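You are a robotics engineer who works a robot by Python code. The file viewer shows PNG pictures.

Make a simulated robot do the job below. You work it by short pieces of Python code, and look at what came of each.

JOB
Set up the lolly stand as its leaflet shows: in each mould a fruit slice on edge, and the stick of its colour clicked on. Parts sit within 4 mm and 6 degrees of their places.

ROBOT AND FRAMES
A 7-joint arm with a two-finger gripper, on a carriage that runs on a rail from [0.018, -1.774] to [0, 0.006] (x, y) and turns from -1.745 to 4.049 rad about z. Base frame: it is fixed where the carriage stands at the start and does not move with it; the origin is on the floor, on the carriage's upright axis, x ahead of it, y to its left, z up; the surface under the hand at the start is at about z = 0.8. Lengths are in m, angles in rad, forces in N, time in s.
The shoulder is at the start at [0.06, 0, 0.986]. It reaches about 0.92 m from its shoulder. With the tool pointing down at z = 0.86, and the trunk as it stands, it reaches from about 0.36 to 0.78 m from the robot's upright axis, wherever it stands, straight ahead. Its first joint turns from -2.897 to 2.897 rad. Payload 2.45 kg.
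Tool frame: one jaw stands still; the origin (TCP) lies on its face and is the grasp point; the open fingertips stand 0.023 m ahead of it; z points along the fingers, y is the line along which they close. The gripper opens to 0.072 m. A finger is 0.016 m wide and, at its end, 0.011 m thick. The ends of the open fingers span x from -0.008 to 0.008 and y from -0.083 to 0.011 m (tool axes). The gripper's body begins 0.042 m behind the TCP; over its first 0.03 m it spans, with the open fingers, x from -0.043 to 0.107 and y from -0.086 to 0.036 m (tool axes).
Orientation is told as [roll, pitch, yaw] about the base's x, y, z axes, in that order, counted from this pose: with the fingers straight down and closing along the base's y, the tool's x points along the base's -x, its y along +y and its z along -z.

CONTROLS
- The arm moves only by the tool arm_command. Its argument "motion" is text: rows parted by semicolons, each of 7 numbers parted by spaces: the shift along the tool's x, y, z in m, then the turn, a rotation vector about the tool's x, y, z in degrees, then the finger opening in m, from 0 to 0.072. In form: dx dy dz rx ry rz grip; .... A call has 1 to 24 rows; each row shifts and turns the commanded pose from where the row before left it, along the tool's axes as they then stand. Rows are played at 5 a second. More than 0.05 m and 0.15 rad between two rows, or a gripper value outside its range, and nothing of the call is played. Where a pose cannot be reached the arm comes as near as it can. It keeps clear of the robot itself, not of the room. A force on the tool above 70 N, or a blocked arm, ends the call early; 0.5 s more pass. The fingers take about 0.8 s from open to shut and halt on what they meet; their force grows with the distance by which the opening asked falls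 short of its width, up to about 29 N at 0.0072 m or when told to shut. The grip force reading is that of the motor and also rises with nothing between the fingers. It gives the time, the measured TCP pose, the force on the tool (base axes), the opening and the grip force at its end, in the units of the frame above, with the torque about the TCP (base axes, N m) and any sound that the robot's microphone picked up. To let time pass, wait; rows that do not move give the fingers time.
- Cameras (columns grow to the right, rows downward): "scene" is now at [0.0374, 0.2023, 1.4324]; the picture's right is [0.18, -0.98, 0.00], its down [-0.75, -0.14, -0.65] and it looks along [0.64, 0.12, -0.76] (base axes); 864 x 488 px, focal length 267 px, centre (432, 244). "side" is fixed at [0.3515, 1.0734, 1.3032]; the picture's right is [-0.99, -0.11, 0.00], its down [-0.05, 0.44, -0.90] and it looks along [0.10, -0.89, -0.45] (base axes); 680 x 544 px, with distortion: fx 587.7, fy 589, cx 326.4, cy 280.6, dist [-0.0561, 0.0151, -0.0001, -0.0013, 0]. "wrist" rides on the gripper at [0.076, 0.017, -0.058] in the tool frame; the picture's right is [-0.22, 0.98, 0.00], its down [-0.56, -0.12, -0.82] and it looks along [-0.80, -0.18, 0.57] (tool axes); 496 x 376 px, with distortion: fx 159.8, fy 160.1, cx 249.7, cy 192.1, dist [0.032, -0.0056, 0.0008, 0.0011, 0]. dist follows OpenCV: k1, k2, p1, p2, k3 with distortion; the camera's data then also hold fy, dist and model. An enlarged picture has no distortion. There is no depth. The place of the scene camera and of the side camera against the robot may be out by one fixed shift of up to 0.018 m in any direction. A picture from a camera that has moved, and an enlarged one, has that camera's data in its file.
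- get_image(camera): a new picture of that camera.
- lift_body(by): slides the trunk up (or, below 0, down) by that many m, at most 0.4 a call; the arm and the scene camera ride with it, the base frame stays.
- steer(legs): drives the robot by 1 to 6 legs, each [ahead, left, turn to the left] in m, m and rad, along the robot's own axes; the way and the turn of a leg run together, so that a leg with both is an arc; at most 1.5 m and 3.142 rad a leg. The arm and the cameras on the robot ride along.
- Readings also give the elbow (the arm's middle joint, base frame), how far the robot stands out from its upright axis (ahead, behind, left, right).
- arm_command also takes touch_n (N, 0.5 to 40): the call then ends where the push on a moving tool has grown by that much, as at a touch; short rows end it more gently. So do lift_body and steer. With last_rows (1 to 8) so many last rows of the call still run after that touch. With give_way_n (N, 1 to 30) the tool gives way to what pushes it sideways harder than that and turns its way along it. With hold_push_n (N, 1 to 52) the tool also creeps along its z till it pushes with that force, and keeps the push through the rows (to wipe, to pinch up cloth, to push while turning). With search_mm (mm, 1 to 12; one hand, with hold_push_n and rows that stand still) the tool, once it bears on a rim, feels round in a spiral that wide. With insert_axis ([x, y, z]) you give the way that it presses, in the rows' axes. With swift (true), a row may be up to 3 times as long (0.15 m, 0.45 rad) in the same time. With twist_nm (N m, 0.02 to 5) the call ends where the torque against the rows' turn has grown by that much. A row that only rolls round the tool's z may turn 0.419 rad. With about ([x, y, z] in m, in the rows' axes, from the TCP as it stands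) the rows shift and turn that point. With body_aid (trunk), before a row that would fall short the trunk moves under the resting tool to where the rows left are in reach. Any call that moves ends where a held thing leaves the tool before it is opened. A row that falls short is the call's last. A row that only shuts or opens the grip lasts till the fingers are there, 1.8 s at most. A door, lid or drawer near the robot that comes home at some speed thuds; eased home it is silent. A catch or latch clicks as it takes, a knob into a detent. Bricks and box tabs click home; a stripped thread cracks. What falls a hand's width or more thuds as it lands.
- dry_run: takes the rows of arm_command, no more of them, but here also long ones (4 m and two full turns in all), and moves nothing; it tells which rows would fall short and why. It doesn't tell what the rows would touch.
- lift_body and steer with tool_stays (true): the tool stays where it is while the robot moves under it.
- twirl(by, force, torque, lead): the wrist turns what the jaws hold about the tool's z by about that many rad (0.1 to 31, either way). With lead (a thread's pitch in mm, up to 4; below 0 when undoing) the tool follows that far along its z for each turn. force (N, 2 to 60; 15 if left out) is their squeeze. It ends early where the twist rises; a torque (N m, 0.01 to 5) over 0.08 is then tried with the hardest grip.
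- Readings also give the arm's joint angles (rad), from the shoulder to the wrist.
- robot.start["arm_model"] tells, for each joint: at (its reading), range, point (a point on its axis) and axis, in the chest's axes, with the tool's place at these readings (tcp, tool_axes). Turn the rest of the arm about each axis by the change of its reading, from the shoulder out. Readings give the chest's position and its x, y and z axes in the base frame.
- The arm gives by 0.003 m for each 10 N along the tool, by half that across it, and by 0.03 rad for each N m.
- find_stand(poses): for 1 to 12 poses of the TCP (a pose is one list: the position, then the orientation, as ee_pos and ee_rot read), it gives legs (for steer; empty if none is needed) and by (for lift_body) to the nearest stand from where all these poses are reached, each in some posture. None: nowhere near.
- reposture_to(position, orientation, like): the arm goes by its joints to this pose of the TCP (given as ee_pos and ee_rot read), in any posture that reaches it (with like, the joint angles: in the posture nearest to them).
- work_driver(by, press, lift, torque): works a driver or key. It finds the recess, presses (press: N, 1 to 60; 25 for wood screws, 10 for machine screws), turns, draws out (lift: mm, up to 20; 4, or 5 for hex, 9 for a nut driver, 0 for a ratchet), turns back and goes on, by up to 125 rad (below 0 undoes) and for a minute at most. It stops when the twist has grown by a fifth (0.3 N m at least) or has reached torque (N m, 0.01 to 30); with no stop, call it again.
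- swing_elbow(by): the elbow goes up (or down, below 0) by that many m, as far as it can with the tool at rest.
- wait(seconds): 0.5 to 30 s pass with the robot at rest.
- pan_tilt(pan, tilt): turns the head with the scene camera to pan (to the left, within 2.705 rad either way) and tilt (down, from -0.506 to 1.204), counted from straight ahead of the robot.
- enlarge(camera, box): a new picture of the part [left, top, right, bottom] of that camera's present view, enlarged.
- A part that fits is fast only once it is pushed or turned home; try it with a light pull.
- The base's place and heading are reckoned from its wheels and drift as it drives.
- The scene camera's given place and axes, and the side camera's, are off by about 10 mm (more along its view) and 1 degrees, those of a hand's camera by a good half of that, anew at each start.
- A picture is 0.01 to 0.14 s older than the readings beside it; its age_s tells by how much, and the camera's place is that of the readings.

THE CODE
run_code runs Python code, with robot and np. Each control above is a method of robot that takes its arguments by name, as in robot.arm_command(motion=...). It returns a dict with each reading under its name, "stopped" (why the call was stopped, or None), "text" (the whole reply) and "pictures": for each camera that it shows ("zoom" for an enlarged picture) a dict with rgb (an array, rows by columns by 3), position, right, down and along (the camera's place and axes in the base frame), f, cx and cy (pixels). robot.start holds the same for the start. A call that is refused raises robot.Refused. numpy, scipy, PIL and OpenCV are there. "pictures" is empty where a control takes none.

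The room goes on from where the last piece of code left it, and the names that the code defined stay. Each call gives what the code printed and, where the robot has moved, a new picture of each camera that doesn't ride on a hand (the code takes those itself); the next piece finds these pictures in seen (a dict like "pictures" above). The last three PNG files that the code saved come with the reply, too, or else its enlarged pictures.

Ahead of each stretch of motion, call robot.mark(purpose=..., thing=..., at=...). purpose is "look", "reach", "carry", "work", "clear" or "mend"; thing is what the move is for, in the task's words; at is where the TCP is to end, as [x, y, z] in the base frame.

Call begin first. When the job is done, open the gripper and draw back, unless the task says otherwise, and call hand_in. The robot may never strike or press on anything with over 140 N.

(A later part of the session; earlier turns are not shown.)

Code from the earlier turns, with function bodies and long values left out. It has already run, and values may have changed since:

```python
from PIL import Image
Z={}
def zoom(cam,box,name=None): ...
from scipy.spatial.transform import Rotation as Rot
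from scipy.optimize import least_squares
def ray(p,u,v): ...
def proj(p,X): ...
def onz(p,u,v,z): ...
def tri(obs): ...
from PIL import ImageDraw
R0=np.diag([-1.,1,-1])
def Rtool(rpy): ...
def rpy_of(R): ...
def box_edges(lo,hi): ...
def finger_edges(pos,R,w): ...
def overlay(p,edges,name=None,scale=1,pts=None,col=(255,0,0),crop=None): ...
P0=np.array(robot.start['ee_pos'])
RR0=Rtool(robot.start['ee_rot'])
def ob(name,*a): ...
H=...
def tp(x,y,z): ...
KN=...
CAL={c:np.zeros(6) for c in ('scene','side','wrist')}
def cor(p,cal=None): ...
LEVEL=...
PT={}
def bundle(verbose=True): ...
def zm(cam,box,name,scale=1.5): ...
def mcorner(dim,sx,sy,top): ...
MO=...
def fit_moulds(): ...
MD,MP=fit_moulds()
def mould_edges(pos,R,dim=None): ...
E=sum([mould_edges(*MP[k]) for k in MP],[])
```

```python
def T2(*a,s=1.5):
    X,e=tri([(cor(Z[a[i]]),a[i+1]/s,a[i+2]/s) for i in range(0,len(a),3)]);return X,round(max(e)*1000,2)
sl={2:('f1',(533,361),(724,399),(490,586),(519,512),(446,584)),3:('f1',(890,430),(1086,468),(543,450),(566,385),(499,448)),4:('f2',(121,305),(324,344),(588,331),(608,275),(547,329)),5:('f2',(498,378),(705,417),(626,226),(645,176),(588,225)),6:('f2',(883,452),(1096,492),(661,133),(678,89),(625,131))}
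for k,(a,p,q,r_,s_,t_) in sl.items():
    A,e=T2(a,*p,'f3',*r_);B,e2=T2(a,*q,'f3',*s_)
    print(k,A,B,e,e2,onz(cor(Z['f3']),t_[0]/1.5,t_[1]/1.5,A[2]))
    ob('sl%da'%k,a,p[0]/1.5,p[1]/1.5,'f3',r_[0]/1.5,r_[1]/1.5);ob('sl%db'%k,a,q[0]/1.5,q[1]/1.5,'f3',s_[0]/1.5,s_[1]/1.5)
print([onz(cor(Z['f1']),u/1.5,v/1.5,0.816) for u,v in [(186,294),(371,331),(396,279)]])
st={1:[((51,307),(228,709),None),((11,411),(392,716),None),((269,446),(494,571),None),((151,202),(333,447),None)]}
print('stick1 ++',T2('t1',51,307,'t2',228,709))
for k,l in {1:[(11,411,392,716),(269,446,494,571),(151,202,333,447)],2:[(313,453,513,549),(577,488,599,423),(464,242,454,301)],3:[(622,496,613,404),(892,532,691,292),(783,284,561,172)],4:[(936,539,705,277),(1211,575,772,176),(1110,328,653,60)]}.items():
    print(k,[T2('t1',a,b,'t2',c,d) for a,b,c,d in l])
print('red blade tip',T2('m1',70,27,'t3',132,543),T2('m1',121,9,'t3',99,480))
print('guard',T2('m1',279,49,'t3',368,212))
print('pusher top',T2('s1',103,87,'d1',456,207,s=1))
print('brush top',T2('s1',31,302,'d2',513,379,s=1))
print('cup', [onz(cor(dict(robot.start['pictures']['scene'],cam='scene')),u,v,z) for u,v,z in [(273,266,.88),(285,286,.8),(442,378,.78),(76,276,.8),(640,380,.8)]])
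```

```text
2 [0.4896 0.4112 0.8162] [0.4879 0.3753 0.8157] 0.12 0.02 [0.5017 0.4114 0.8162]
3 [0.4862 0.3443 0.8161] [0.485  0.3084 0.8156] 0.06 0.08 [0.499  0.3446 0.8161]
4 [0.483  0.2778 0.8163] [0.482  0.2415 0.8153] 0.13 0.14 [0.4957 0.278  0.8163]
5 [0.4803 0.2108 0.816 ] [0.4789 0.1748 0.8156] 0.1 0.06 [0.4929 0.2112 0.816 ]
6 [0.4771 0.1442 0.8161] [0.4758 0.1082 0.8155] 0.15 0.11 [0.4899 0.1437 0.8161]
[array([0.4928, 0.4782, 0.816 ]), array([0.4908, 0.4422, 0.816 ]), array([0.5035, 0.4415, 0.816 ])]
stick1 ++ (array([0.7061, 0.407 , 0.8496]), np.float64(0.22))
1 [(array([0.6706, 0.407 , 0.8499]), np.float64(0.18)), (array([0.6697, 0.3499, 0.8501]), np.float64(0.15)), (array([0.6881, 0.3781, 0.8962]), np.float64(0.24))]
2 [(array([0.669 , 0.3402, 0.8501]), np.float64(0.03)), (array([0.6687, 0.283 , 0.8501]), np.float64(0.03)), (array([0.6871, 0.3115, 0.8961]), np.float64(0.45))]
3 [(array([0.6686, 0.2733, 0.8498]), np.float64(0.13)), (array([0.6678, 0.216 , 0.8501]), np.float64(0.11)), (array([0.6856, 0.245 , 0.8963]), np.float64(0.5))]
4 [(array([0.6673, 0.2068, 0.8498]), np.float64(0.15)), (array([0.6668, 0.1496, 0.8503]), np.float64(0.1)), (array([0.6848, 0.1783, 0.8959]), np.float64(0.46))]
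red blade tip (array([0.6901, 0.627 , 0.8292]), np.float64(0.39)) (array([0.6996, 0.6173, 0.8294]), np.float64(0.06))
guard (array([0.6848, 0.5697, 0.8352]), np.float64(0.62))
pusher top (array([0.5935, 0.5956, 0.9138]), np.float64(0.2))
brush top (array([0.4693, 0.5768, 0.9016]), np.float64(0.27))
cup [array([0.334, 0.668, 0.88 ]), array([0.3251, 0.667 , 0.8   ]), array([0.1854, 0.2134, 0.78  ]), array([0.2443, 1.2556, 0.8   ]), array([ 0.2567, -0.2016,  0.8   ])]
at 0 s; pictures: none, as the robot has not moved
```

```python
from scipy.spatial.transform import Slerp
AM=robot.start['arm_model']
def fk(q,chest=np.array([0.0007,0.0006,0.9849])):
    Rm=np.eye(3);t=np.zeros(3);pts=[]
    for i in range(7):
        ax=np.array(AM['axis'][i]);ax=ax/np.linalg.norm(ax);p=np.array(AM['point'][i])
        pts.append(Rm@p+t+chest)
        Ri=Rot.from_rotvec(ax*(q[i]-AM['at'][i])).as_matrix()
        t=Rm@(p-Ri@p)+t;Rm=Rm@Ri
    return Rm@np.array(AM['tcp'])+t+chest,Rm@np.array(AM['tool_axes']).T,np.array(pts)
def ik(pos,R,q0):
    lo,hi=np.array(AM['range']).T
    def res(q):
        p,Rq,_=fk(q);return np.concatenate([(p-pos)*1000,Rot.from_matrix(Rq@R.T).as_rotvec()*200,(q-q0)*0.1])
    s=least_squares(res,np.clip(q0,lo+1e-3,hi-1e-3),bounds=(lo,hi));return s.x,np.linalg.norm(s.fun[:6])
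S=dict(robot.start)
def cur(): return np.array(S['ee_pos']),Rtool(S['ee_rot'])
def upd(r,quiet=False):
    for k,v in r.items():
        if k not in('pictures',): S[k]=v
    if not quiet:
        extra=[l for l in r['text'].split('\n') if not any(l.startswith(k) for k in ('time_s','ee_','contact_force','wrist_torque','width','finger_force','joint angles','elbow','trunk','robot x','stands','chest','head'))]
        print('t',r['time_s'],'pos',np.array(r['ee_pos']),'rpy',np.degrees(r['ee_rot']).round(1),'F',r['contact_force'],'T',r['wrist_torque'],'w',r['width'],'ff',r['finger_force'],'stopped',r['stopped'],'|',' '.join(extra))
    return r
def Ryaw(deg): return Rot.from_euler('z',deg,degrees=True).as_matrix()@R0
def rot(axis,deg): return Rot.from_rotvec(np.array(axis,float)/np.linalg.norm(axis)*np.radians(deg)).as_matrix()
def rows_of(poses,start=None):
    p,R=start or cur();out=[]
    for P,Q,g in poses:
        d=R.T@(P-p);w=Rot.from_matrix(R.T@Q).as_rotvec(degrees=True)
        out.append(' '.join('%.5f'%v for v in d)+' '+' '.join('%.4f'%v for v in w)+' %.4f'%g);p,R=P,Q
    return out
def path(wps,g0,start=None,v=0.045,w=0.14,acc=0.016,v0=0.012,v1=0.008):
    """wps: (pos,R,grip,blend radius[,speed]); returns one pose a row with rounded corners and eased ends"""
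    p,R=start or cur()
    P=[p]+[np.array(a[0],float) for a in wps];Q=[R]+[a[1] for a in wps];G=[g0]+[a[2] for a in wps]
    B=[0]+[a[3] if len(a)>3 else 0 for a in wps];V=[a[4] if len(a)>4 else v for a in wps]
    n=len(P)-1;L=[max(np.linalg.norm(P[i+1]-P[i]),1e-6) for i in range(n)]
    sl=Slerp(np.arange(n+1),Rot.from_matrix(np.array(Q)))
    lin=lambda A,u:np.array([np.interp(u,np.arange(n+1),np.array(A)[:,k]) for k in range(3)]).T
    U=np.linspace(0,n,200*n+1);X=lin(P,U)
    for i in range(1,n):
        a=min(B[i]/L[i-1],0.5 if (i>1 and B[i-1]>0) else 0.9);b=min(B[i]/L[i],0.5 if (i<n-1 and B[i+1]>0) else 0.9)
        if a<=0: continue
        m=(U>i-a)&(U<i+b);t=np.where(U[m]<i,0.5*(U[m]-(i-a))/a,0.5+0.5*(U[m]-i)/b)[:,None]
        A_=P[i]+(P[i-1]-P[i])*a;C_=P[i]+(P[i+1]-P[i])*b
        X[m]=(1-t)**2*A_+2*t*(1-t)*P[i]+t*t*C_
    Rs=sl(U);ds=np.linalg.norm(np.diff(X,axis=0),axis=1);da=(Rs[:-1].inv()*Rs[1:]).magnitude()
    e=np.maximum(ds,da*v/w)+1e-9;s=np.concatenate([[0],np.cumsum(e)])
    vm=np.array([V[min(int(u),n-1)] for u in U]);vm[0]=v0;vm[-1]=v1
    for i in range(1,len(vm)): vm[i]=min(vm[i],np.sqrt(vm[i-1]**2+2*acc*e[i-1]))
    for i in range(len(vm)-2,-1,-1): vm[i]=min(vm[i],np.sqrt(vm[i+1]**2+2*acc*e[i]))
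    T=np.concatenate([[0],np.cumsum(e/(0.5*(vm[1:]+vm[:-1])))]);N=max(1,int(np.ceil(T[-1])))
    u=np.interp(np.arange(1,N+1)*T[-1]/N,T,U)
    Xs=np.array([np.interp(u,U,X[:,k]) for k in range(3)]).T
    return [(Xs[i],sl(min(u[i],n)).as_matrix(),float(np.interp(u[i],np.arange(n+1),G))) for i in range(N)]
GRIP=[0.072]
def play(poses,**kw):
    rows=rows_of(poses);nch=int(np.ceil(len(rows)/24));sz=int(np.ceil(len(rows)/nch))
    for i in range(0,len(rows),sz):
        r=upd(robot.arm_command(motion='; '.join(rows[i:i+sz]),**kw))
        if r['stopped']: break
    GRIP[0]=poses[min(i+sz,len(rows))-1][2]
    p,R=cur();print('  rows',len(rows),'err mm',((p-poses[-1][0])*1000).round(1),'deg',Rot.from_matrix(R@poses[-1][1].T).as_rotvec(degrees=True).round(2),'q',S['joint angles'],'elbow',S['elbow'],'chest z',S['chest position'][2])
    return r
def dry(poses):
    if len(poses)>24: poses=[poses[i] for i in np.linspace(0,len(poses)-1,24).round().astype(int)]
    print(robot.dry_run(motion='; '.join(rows_of(poses)))['text'])
def stand_frame():
    c={k:np.mean([PT[k+str(i)] for i in range(4)],0) for k in H}
    d=(c['fl']+c['nl']-c['fr']-c['nr']);yaw=np.arctan2(-d[0],d[1])
    o=np.mean(list(c.values()),0);Rz=Rot.from_euler('z',yaw).as_matrix()
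    L={k:Rz.T@(v-o) for k,v in c.items()};sx=np.mean([abs(v[0]) for v in L.values()]);sy=np.mean([abs(L[k][1]) for k in('fl','nl','fr','nr')])
    return {k:o+Rz@np.array([sx*(1 if k[0]=='f' else -1),sy*{'l':1,'m':0,'r':-1}[k[1]],0]) for k in c},np.degrees(yaw)
HOLE,SYAW=stand_frame();print(HOLE,SYAW)
def lean_grasp():
    b,Rm=MP[2];a=Rm[:,2];y=Rm[:,1]
    z=rot(y,30)@(-a)
    if z[2]>(-a)[2]: z=rot(y,-30)@(-a)
    R=np.stack([np.cross(y,z),y,z],1)
    rim=b+a*MD[4]+Rm[:,0]*0.005
    return rim+z*0.001+y*0.0267,R
Pg,Rg=lean_grasp();print(Pg,np.degrees(rpy_of(Rg)))
pre=Pg-Rg[:,2]*0.07+Rg[:,1]*0.008
pl=path([(pre+[-0.005,-0.03,0.07],Rg,.072,0.08),(pre,Rg,.072)],.072)
print(len(pl));dry(pl+[(Pg,Rg,.072)])
q=np.array(S['joint angles'])
for P,Q,g in pl: q,e=ik(P,Q,q)
print(q,e,fk(q)[2])
```

```text
{'fl': array([0.3846, 0.4317, 0.8529]), 'nl': array([0.3187, 0.4308, 0.8529]), 'fm': array([0.3858, 0.3439, 0.8529]), 'nm': array([0.3199, 0.343 , 0.8529]), 'fr': array([0.387 , 0.2561, 0.8529]), 'nr': array([0.321 , 0.2553, 0.8529])} 0.7673518933879651
[0.5018 0.4886 0.8623] [ -0.2188 -25.8351  -6.663 ]
16
every row is in reach
[-0.9191  0.808   0.1273  1.3612 -0.9395  1.0321  1.2455] 2.070882733881415e-06 [[0.0607 0.0006 0.8165]
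 [0.0607 0.0006 0.9849]
 [0.114  0.0706 1.069 ]
 [0.2507 0.2577 1.2379]
 [0.306  0.3499 1.2116]
 [0.394  0.5102 1.0887]
 [0.4243 0.5064 1.0257]]
at 0 s; pictures: scene, side
```

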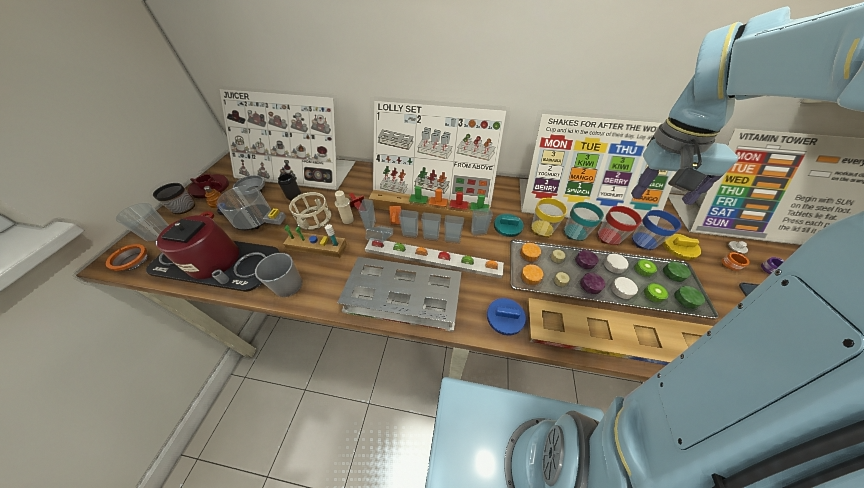

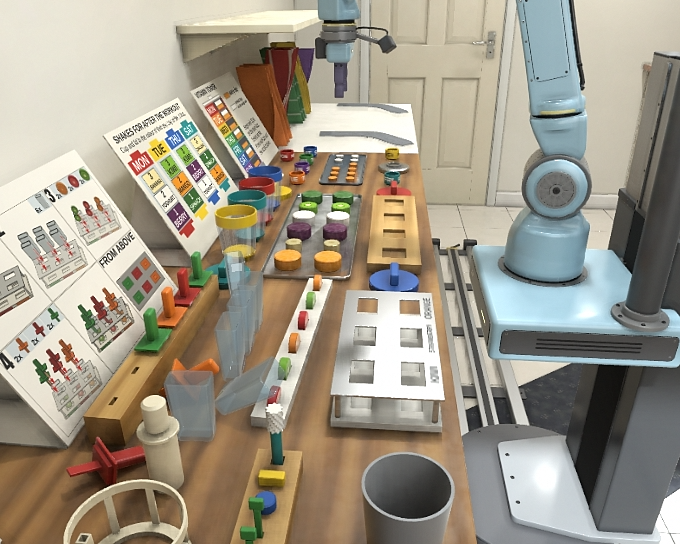

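```python
robot.mark(purpose='reach',thing='the leaning mould',at=Pg.tolist())
play(pl)
def wr(name,scale=2):
    p=robot.get_image(camera='wrist')['pictures']['wrist'];p['cam']='wrist';p['sig']=0.6;Z[name]=p
    if scale: Image.fromarray(p['rgb']).resize((int(496*scale),int(376*scale)),Image.BICUBIC).save(name+'.png')
    return p
def zat(cam,X,size,name,scale=1.5):
    """enlarge round the world point X, size m across"""
    p=robot.get_image(camera=cam)['pictures'][cam];p['cam']=cam
    c=cor(p);u,v=proj(c,X)[0];d=(np.array(X)-c['position'])@c['along'];h=size/2*p['f']/d
    Hh,Ww=p['rgb'].shape[:2];k=Hh/Ww
    box=[max(0,u-h),max(0,v-h*k),min(Ww,u+h),min(Hh,v+h*k)]
    z=zm(cam,[int(round(b)) for b in box],name,scale);z['tool']=cur();return z
def FE(): return finger_edges(*cur(),S['width'])
wr('wa',0);zat('side',cur()[0],0.2,'da',0);zat('scene',cur()[0],0.3,'sa',0)
E=sum([mould_edges(*MP[k]) for k in MP],[])+FE()
overlay(cor(Z['wa']),E,'o1.png',2.5);overlay(cor(Z['da']),E,'o2.png',1.5);overlay(cor(Z['sa']),E,'o3.png',1.5)
```

```text
t 3.7 pos [0.4729 0.5002 0.9256] rpy [  0.  -25.7  -6.8] F [0.7, 0.3, 0.4] T [0.03, 0.01, -0.03] w 0.0718 ff 0.1 stopped None | joints allow a turn about the tool's z of: [3.491, -4.363]
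  rows 16 err mm [ 0.4 -0.2  0.3] deg [ 0.22  0.14 -0.  ] q [-0.913, 0.808, 0.133, 1.358, -0.937, 1.031, 1.243] elbow [0.2506, 0.2572, 1.2408] chest z 0.9849
at 4 s; pictures: scene, side, o1.png, o2.png, o3.png
```

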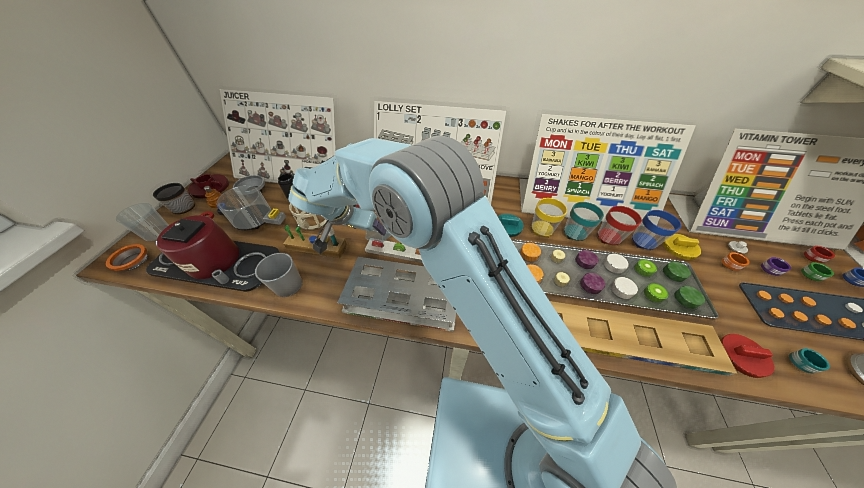

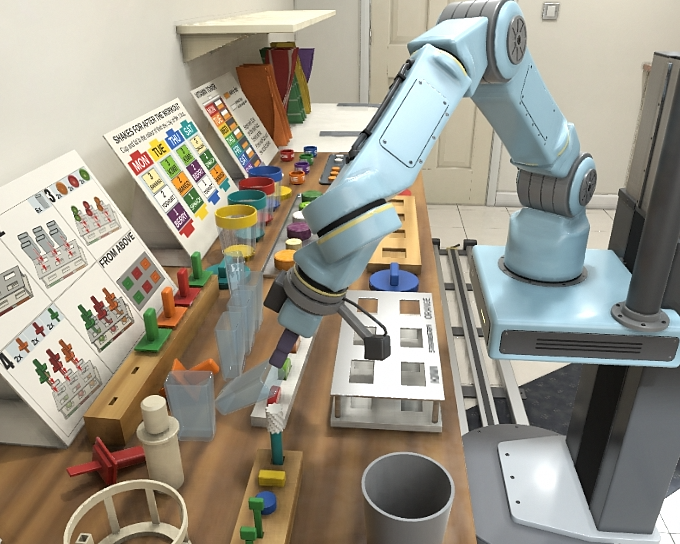

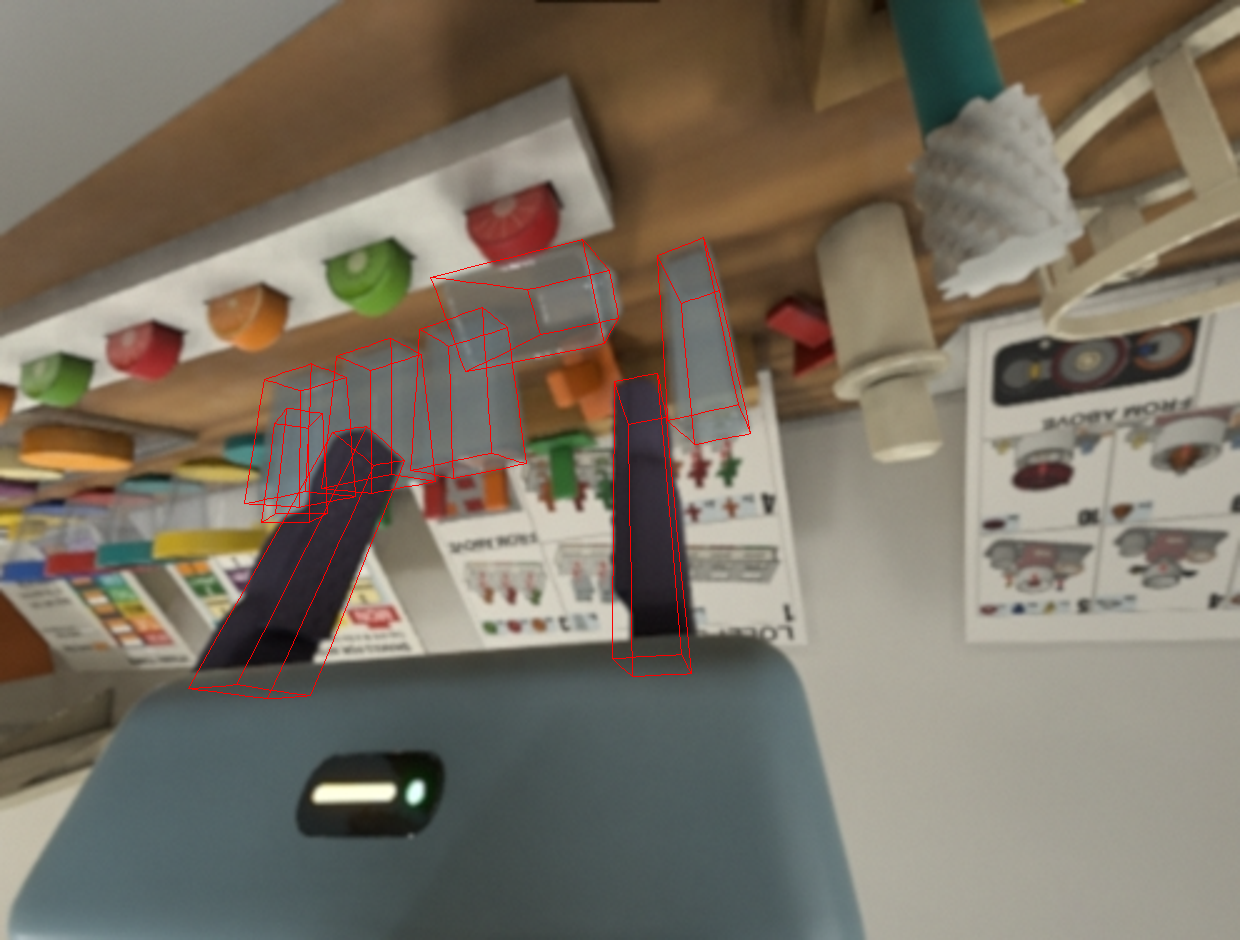

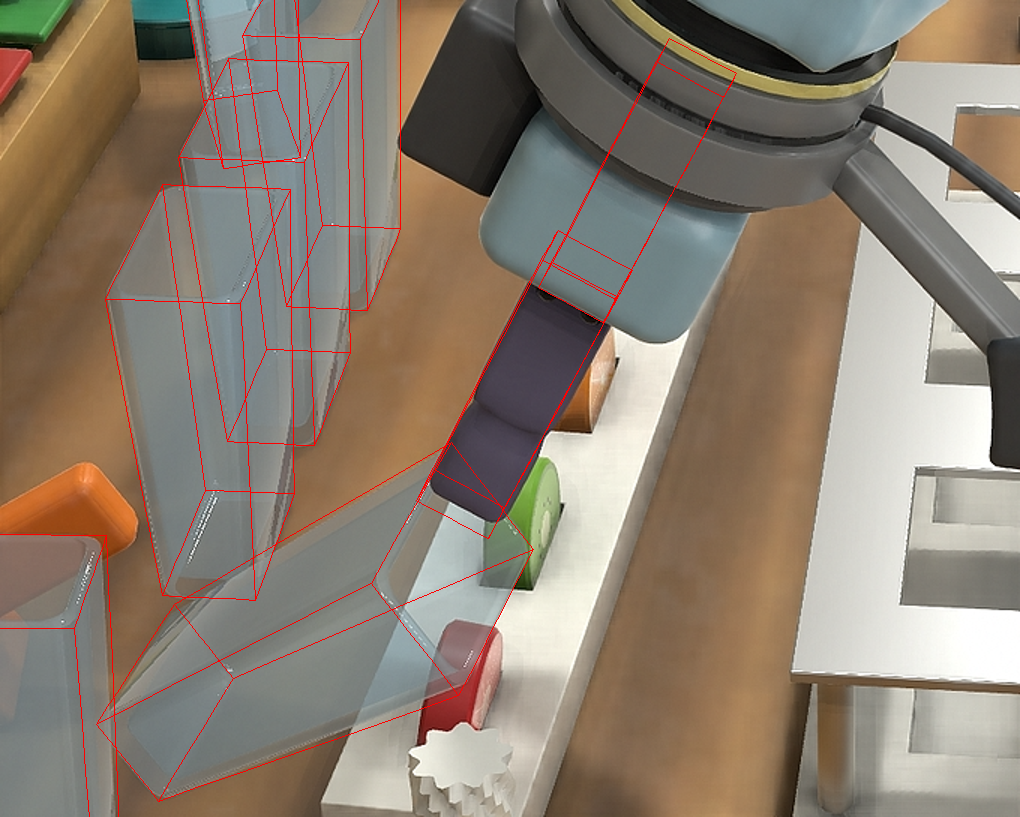

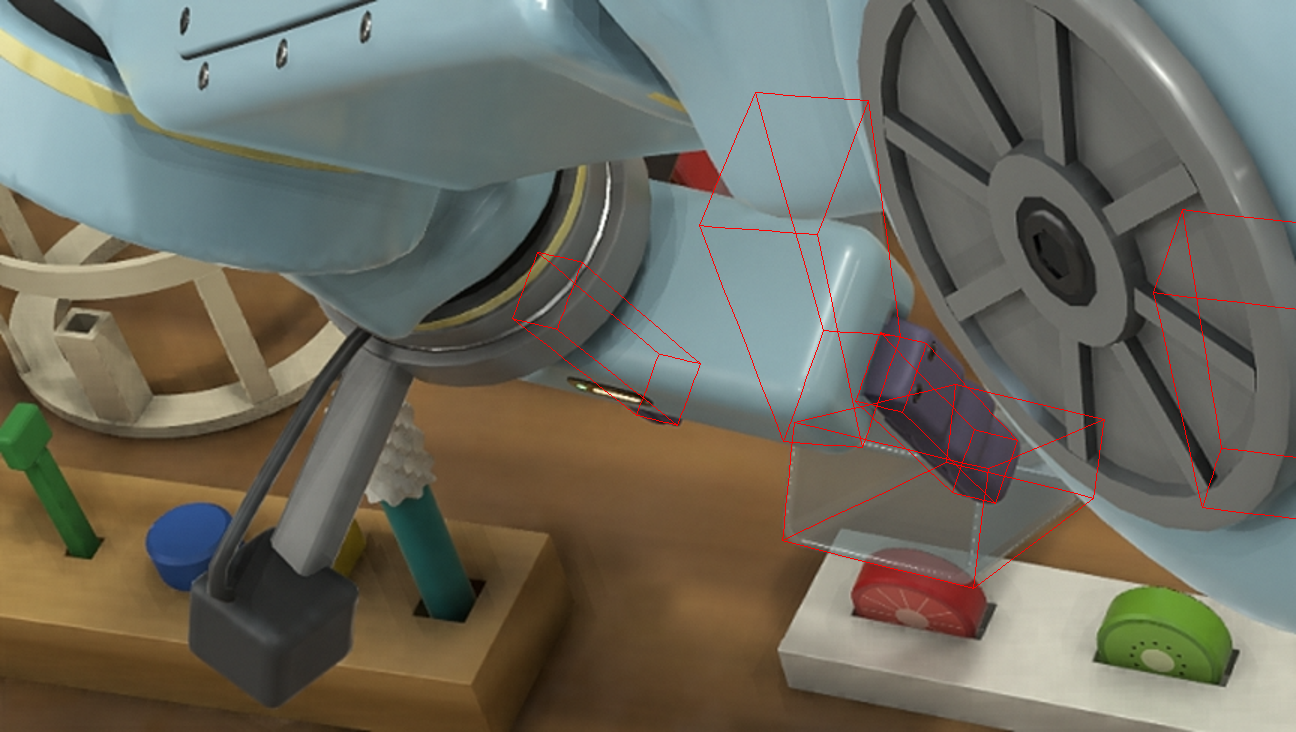

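```python
def overlay(p,edges,name=None,scale=1,pts=None,col=(255,0,0)):
    im=Image.fromarray(p['rgb']);im=im.resize((int(im.width*scale),int(im.height*scale)),Image.BICUBIC)
    d=ImageDraw.Draw(im)
    for e in edges:
        a,b=e[0],e[1]; c=e[2] if len(e)>2 else col
        P=np.linspace(a,b,8)
        if np.any((P-p['position'])@p['along']<0.005): continue
        q=proj(p,P)*scale-0.5
        if np.abs(q).max()<6000: d.line([tuple(x) for x in q],fill=c,width=1)
    if pts is not None:
        for q in proj(p,pts)*scale-0.5: d.ellipse([q[0]-3,q[1]-3,q[0]+3,q[1]+3],outline=(0,255,0))
    if name: im.save(name)
    return im
zm('wrist',[115,20,275,140],'wa1',2.5);zm('wrist',[0,90,160,210],'wa2',2.5);zm('wrist',[170,140,340,270],'wa3',2.5)
```

```text
at 4 s; pictures: wa1.png, wa2.png, wa3.png
```

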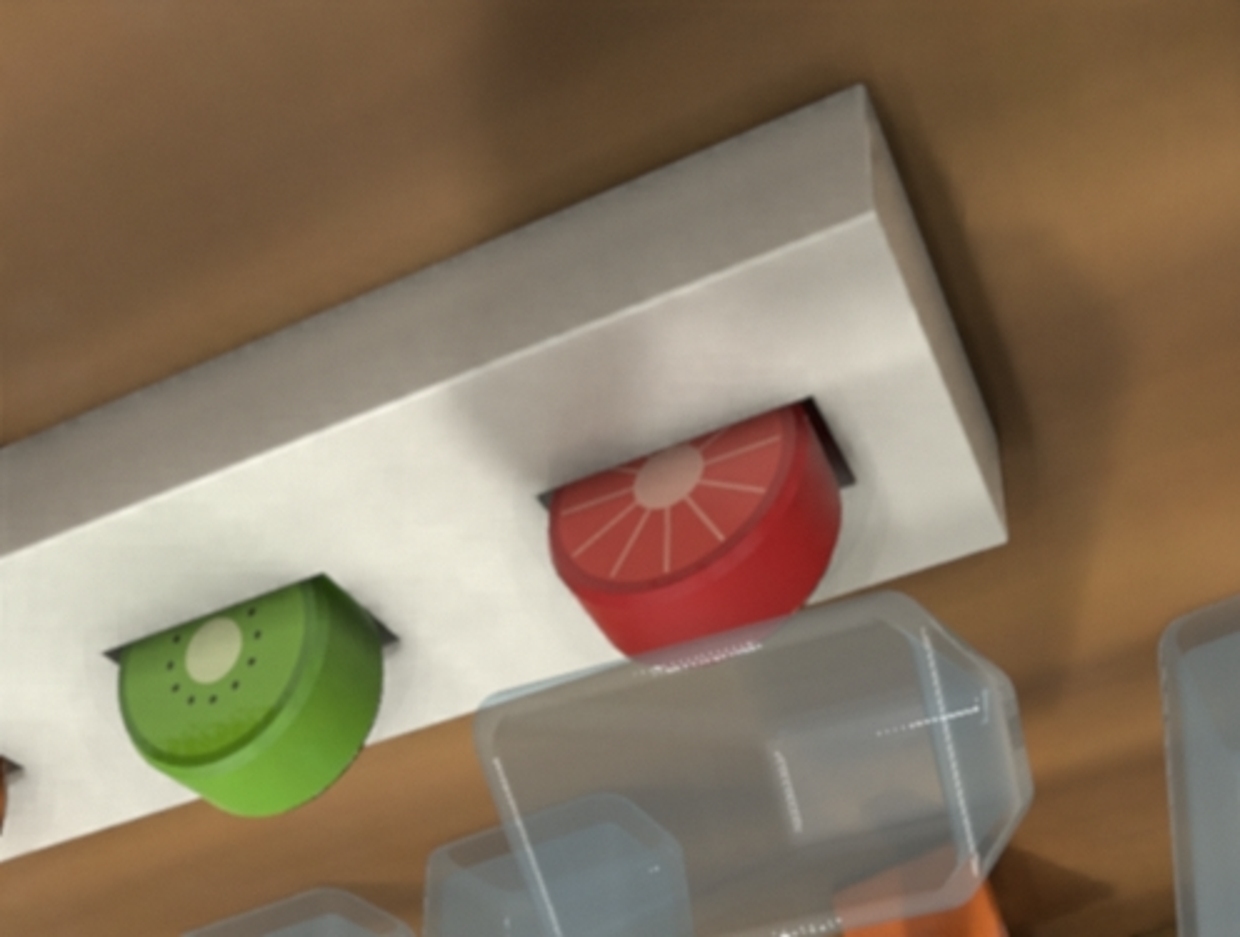

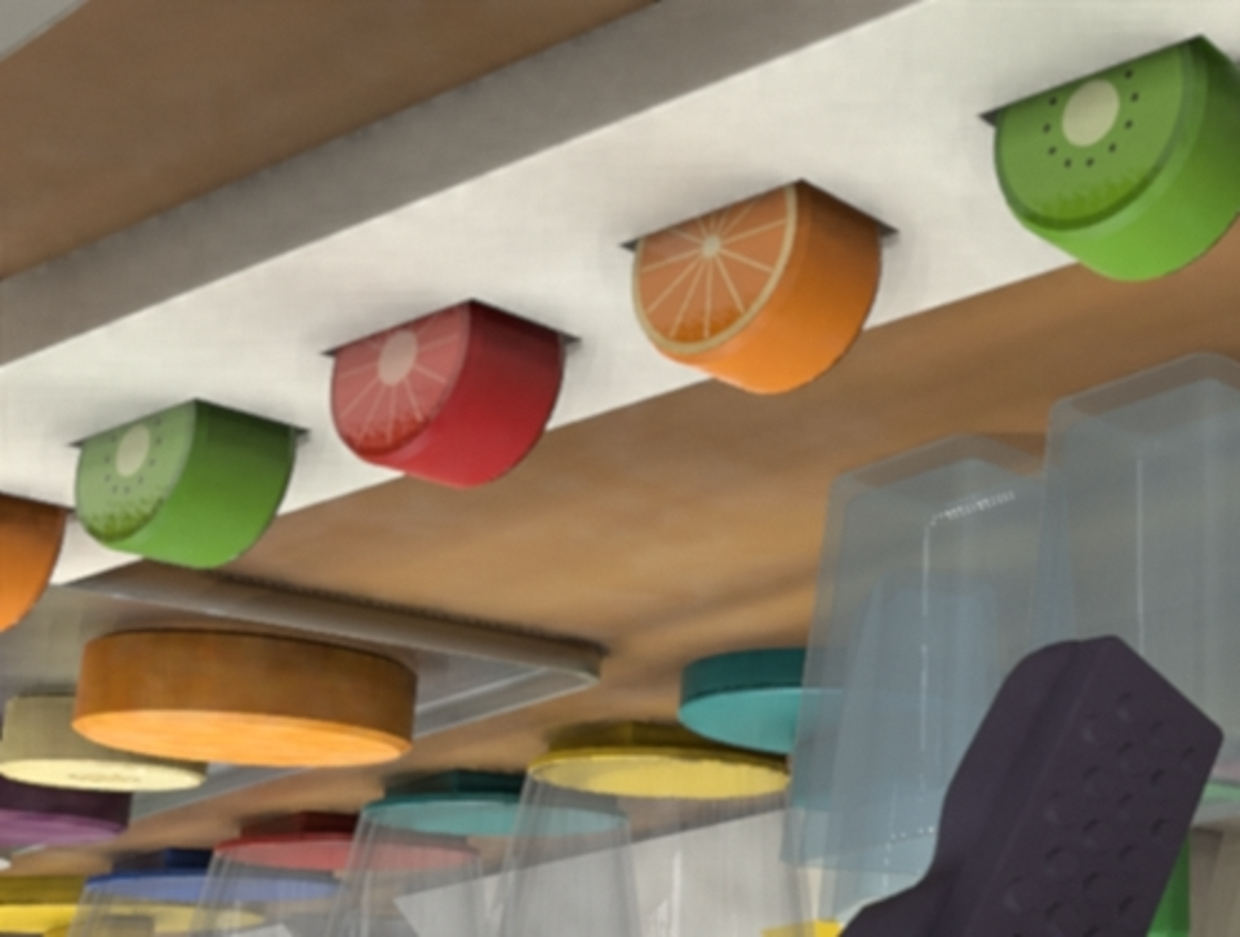

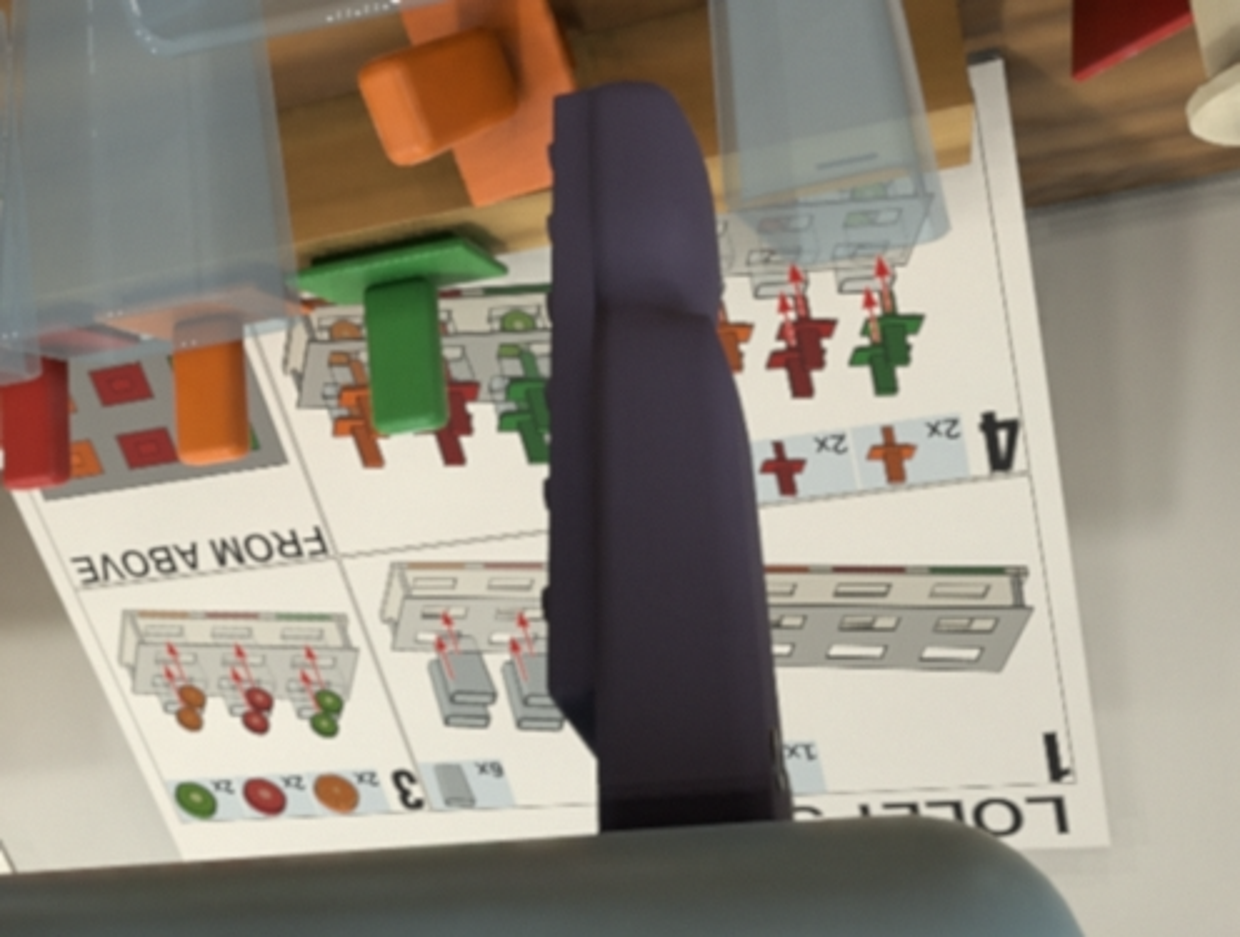

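```python
def obs(pic,s,**kw):
    for n,(u,v) in kw.items(): ob(n,pic,u/s,v/s)
obs('wa1',2.5,sr2=(875,212),sr3=(1007,541),sr2b=(863,85),sl1a=(812,396),sl1b=(536,497),sl2a=(324,573),sl2b=(103,654),c1=(668,477),c2=(213,650))
obs('wa2',2.5,sl3a=(801,179),sl3b=(619,245),sl4a=(472,299),sl4b=(320,353),sl5a=(196,399),sl5b=(69,444),c3=(711,245),c4=(397,356),c5=(133,450))
obs('wa3',2.5,lo=(335,792),lr=(264,795),lg=(195,799),ltl=(1111,845),kr1=(972,105),kr0=(970,163))
obs('f1',1.5,sr2=(81,346),sr3=(172,171),sr2b=(96,398),sl1a=(186,294),sl1b=(371,331),c1=(273,299),c2=(626,360),c3=(987,430))
obs('f2',1.5,c4=(223,304),c5=(604,378));obs('f3',1.5,sr3=(307,771));obs('s6',1,ltl=(165,36))
LEVEL[3]=['sr0','sr1','sr2','sr3']+['sl%d%s'%(k,a) for k in range(1,7) for a in 'ab']
KN=[k for i,k in enumerate(KN) if i in(0,1,4,7)]+[(a,b,c,d,5) for i,(a,b,c,d,e) in enumerate(KN) if i in(2,3,5,6)]
p,R=cur();w=0.0718
KN+=[('wa3',p+R@[.008,0,.023],554/2.5,96/2.5,1.5),('wa2',p+R@[.008,-w,.023],1112/2.5,632/2.5,1.5),('wa2',p+R@[-.008,-w,.023],1226/2.5,736/2.5,1.5)]
old=dict(PT);bundle()
print({n:((PT[n]-old[n])*1000).round(1) for n in('A','D','kr1','sr0')})
MD,MP=fit_moulds();HOLE,SYAW=stand_frame();print(MD,MP[2][0],MP[3][0],HOLE,SYAW)
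Pg,Rg=lean_grasp();print(Pg,np.degrees(rpy_of(Rg)))
E=sum([mould_edges(*MP[k]) for k in MP],[])+FE()
overlay(cor(Z['wa1']),E,'o1.png',2.5);overlay(cor(Z['da']),E,'o2.png',1.5);overlay(cor(Z['wa3']),E,'o3.png',2)
```

```text
scene [-0.006   0.0123  0.0037 -0.0036 -0.0049 -0.0044] sd [0.0015 0.0018 0.0008 0.0026 0.0017 0.0012]
side [-0.0055  0.0027  0.0109  0.0015 -0.0032  0.0116] sd [0.0017 0.0011 0.0013 0.001  0.0019 0.0016]
wrist [ 0.0022 -0.0033  0.0019  0.0005 -0.0046  0.0119] sd [0.0004 0.0004 0.0007 0.0023 0.0013 0.0008]
s2 0.5; d3 0.45; s5 0.37; d6 0.58; w4 0.51; d5 0.44; s6 0.38; d7 0.55; w1 0.33; wa3 0.4; s4 0.49; d4 0.42; w3 0.48; s3 0.94; w2 [0.2 0.3]; s1 0.53; d1 0.23; f1 0.28; f3 0.38; wa1 0.28; wa2 0.29; f2 0.25; kn0_g1 [-2.5 -0.5]; kn1_g1 [-1.4 -1.5]; kn2_g1 [-0.7  0.2]; kn3_g2 [-0.2 -3.2]; kn4_g1 [-1.5 -0.5]; kn5_g1 [-0.8 -2.1]; kn6_g2 [ 3.7 -2.5]; kn7_g2 [ 1.4 -2.2]; kn8_wa3 [-2.3 -1.2]; kn9_wa2 [-0.4 -0.2]; kn10_wa2 [1.5 0.8]; 
sd A [0.0007 0.0007 0.0005]
{'A': array([ 3.4,  1.2, -2.1]), 'D': array([ 1.7,  0.8, -2. ]), 'kr1': array([ 4.4,  0.1, -2. ]), 'sr0': array([ 2. , -0.6, -2.2])}
rms 2.955732657747547 23.923369083356306
[0.0316 0.0536 0.023  0.045  0.0862] [0.5697 0.4543 0.8088] [0.5749 0.3799 0.7992] {'fl': array([0.3877, 0.4329, 0.8509]), 'nl': array([0.3215, 0.4323, 0.8509]), 'fm': array([0.3885, 0.3448, 0.8509]), 'nm': array([0.3223, 0.3442, 0.8509]), 'fr': array([0.3892, 0.2567, 0.8509]), 'nr': array([0.3231, 0.2561, 0.8509])} 0.5113255259058117
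[0.5055 0.4893 0.8603] [ -0.268  -25.8483  -6.9217]
at 4 s; pictures: o1.png, o2.png, o3.png
```

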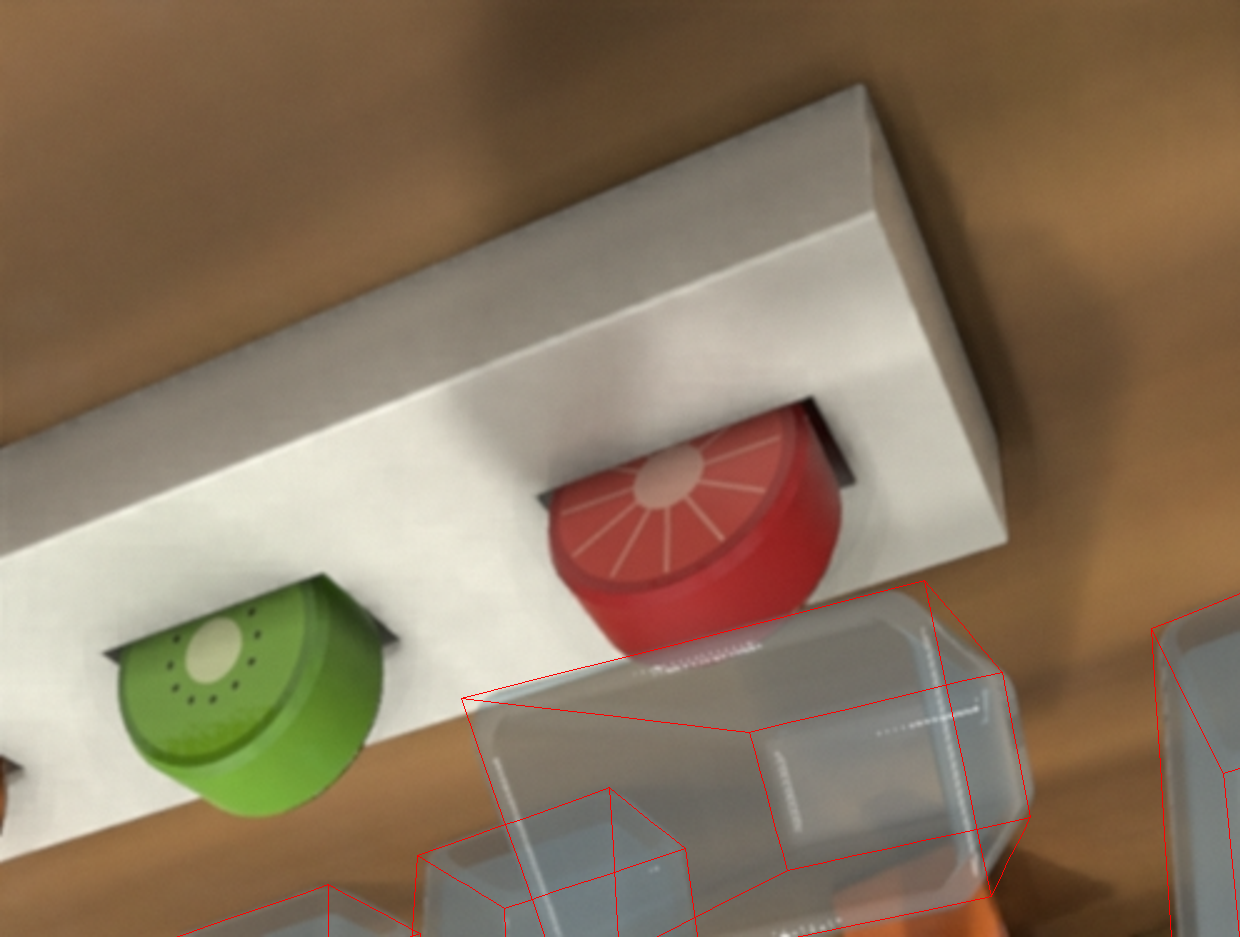

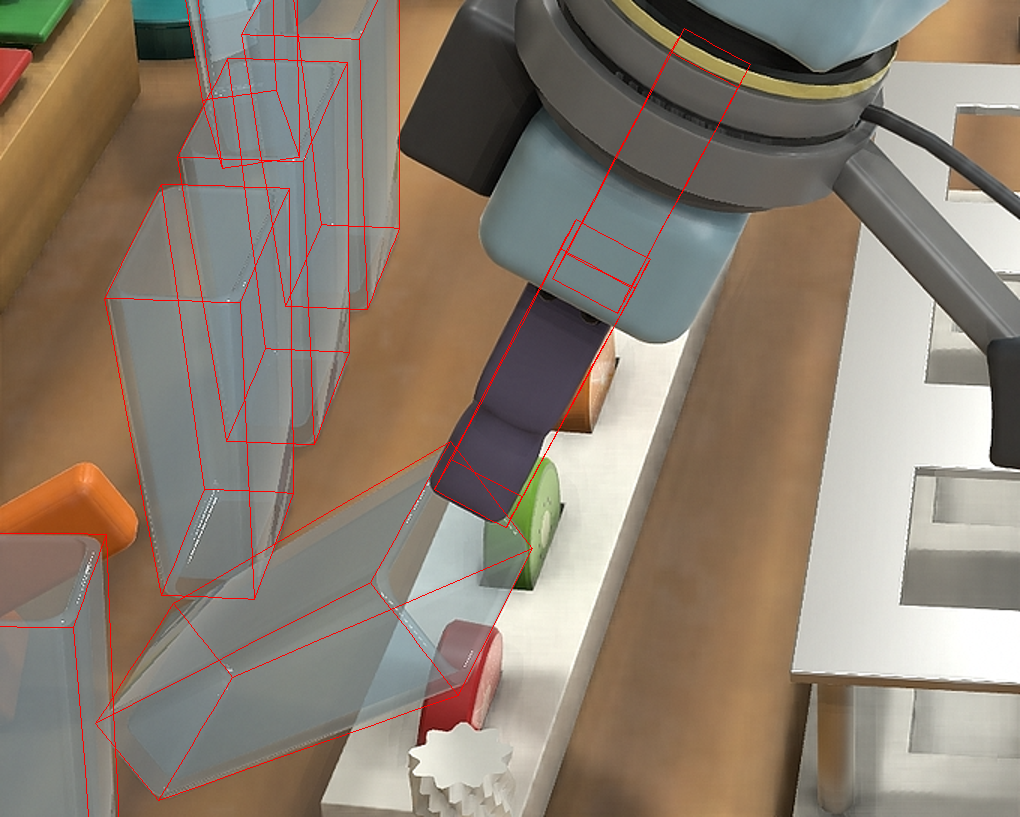

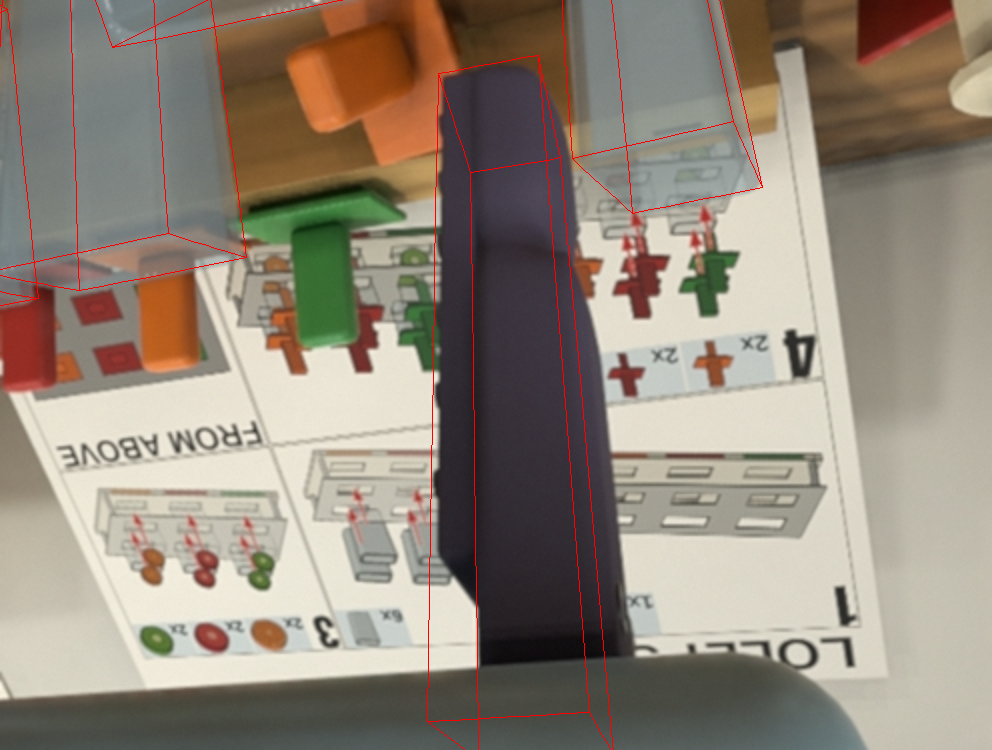

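```python
p,R=cur()
KN+=[('da',p+R@[0,.009,.023],464/1.5,505/1.5,1.2),('g2',P0+RR0@[0,.009,.023],253,478,1.2)]
bundle(False);MD,MP=fit_moulds();HOLE,SYAW=stand_frame();print(CAL,MP[2][0],MP[3][0],HOLE,SYAW)
Pg,Rg=lean_grasp();print(Pg)
y=Rg[:,1];z=Rg[:,2]
pl=path([(Pg-z*0.03+y*0.005,Rg,.072,0.01,0.03),(Pg+y*0.002,Rg,.068,0,0.02)],.072)
pl+=[(Pg+y*0.0005,Rg,.060),(Pg,Rg,.045),(Pg,Rg,.045)]
play(pl)
zat('side',cur()[0],0.2,'db',0);zm('wrist',[100,70,330,250],'wb',0)
E=mould_edges(*MP[2])+FE()
overlay(cor(Z['wb']),E,'o1.png',2.5);overlay(cor(Z['db']),E,'o2.png',1.5)
```

```text
rms 2.9567660049519082 23.951447162416343
{'scene': array([-0.0071,  0.0132,  0.0022, -0.0028, -0.0051, -0.0055]), 'side': array([-0.0027,  0.0023,  0.0092,  0.0013, -0.005 ,  0.0118]), 'wrist': array([ 0.0028, -0.0031,  0.0002, -0.0001, -0.0041,  0.0111])} [0.5682 0.4554 0.8097] [0.5735 0.381  0.8001] {'fl': array([0.3861, 0.4338, 0.8517]), 'nl': array([0.3199, 0.4331, 0.8517]), 'fm': array([0.387 , 0.3457, 0.8517]), 'nm': array([0.3208, 0.3451, 0.8517]), 'fr': array([0.3879, 0.2577, 0.8517]), 'nr': array([0.3218, 0.257 , 0.8517])} 0.5912408796014401
[0.5039 0.4904 0.8611]
t 5.6 pos [0.5035 0.4913 0.8621] rpy [ -0.5 -26.1  -6.8] F [-0.3, 0.2, 0.0] T [0.02, 0.02, 0.01] w 0.0525 ff 28.9 stopped None | joints allow a turn about the tool's z of: [3.142, -4.363]
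  rows 7 err mm [-0.4  0.9  1. ] deg [-0.17 -0.15  0.01] q [-0.867, 0.922, 0.134, 1.34, -0.986, 0.929, 1.318] elbow [0.2804, 0.2643, 1.2006] chest z 0.9844
at 6 s; pictures: scene, side, o1.png, o2.png
```

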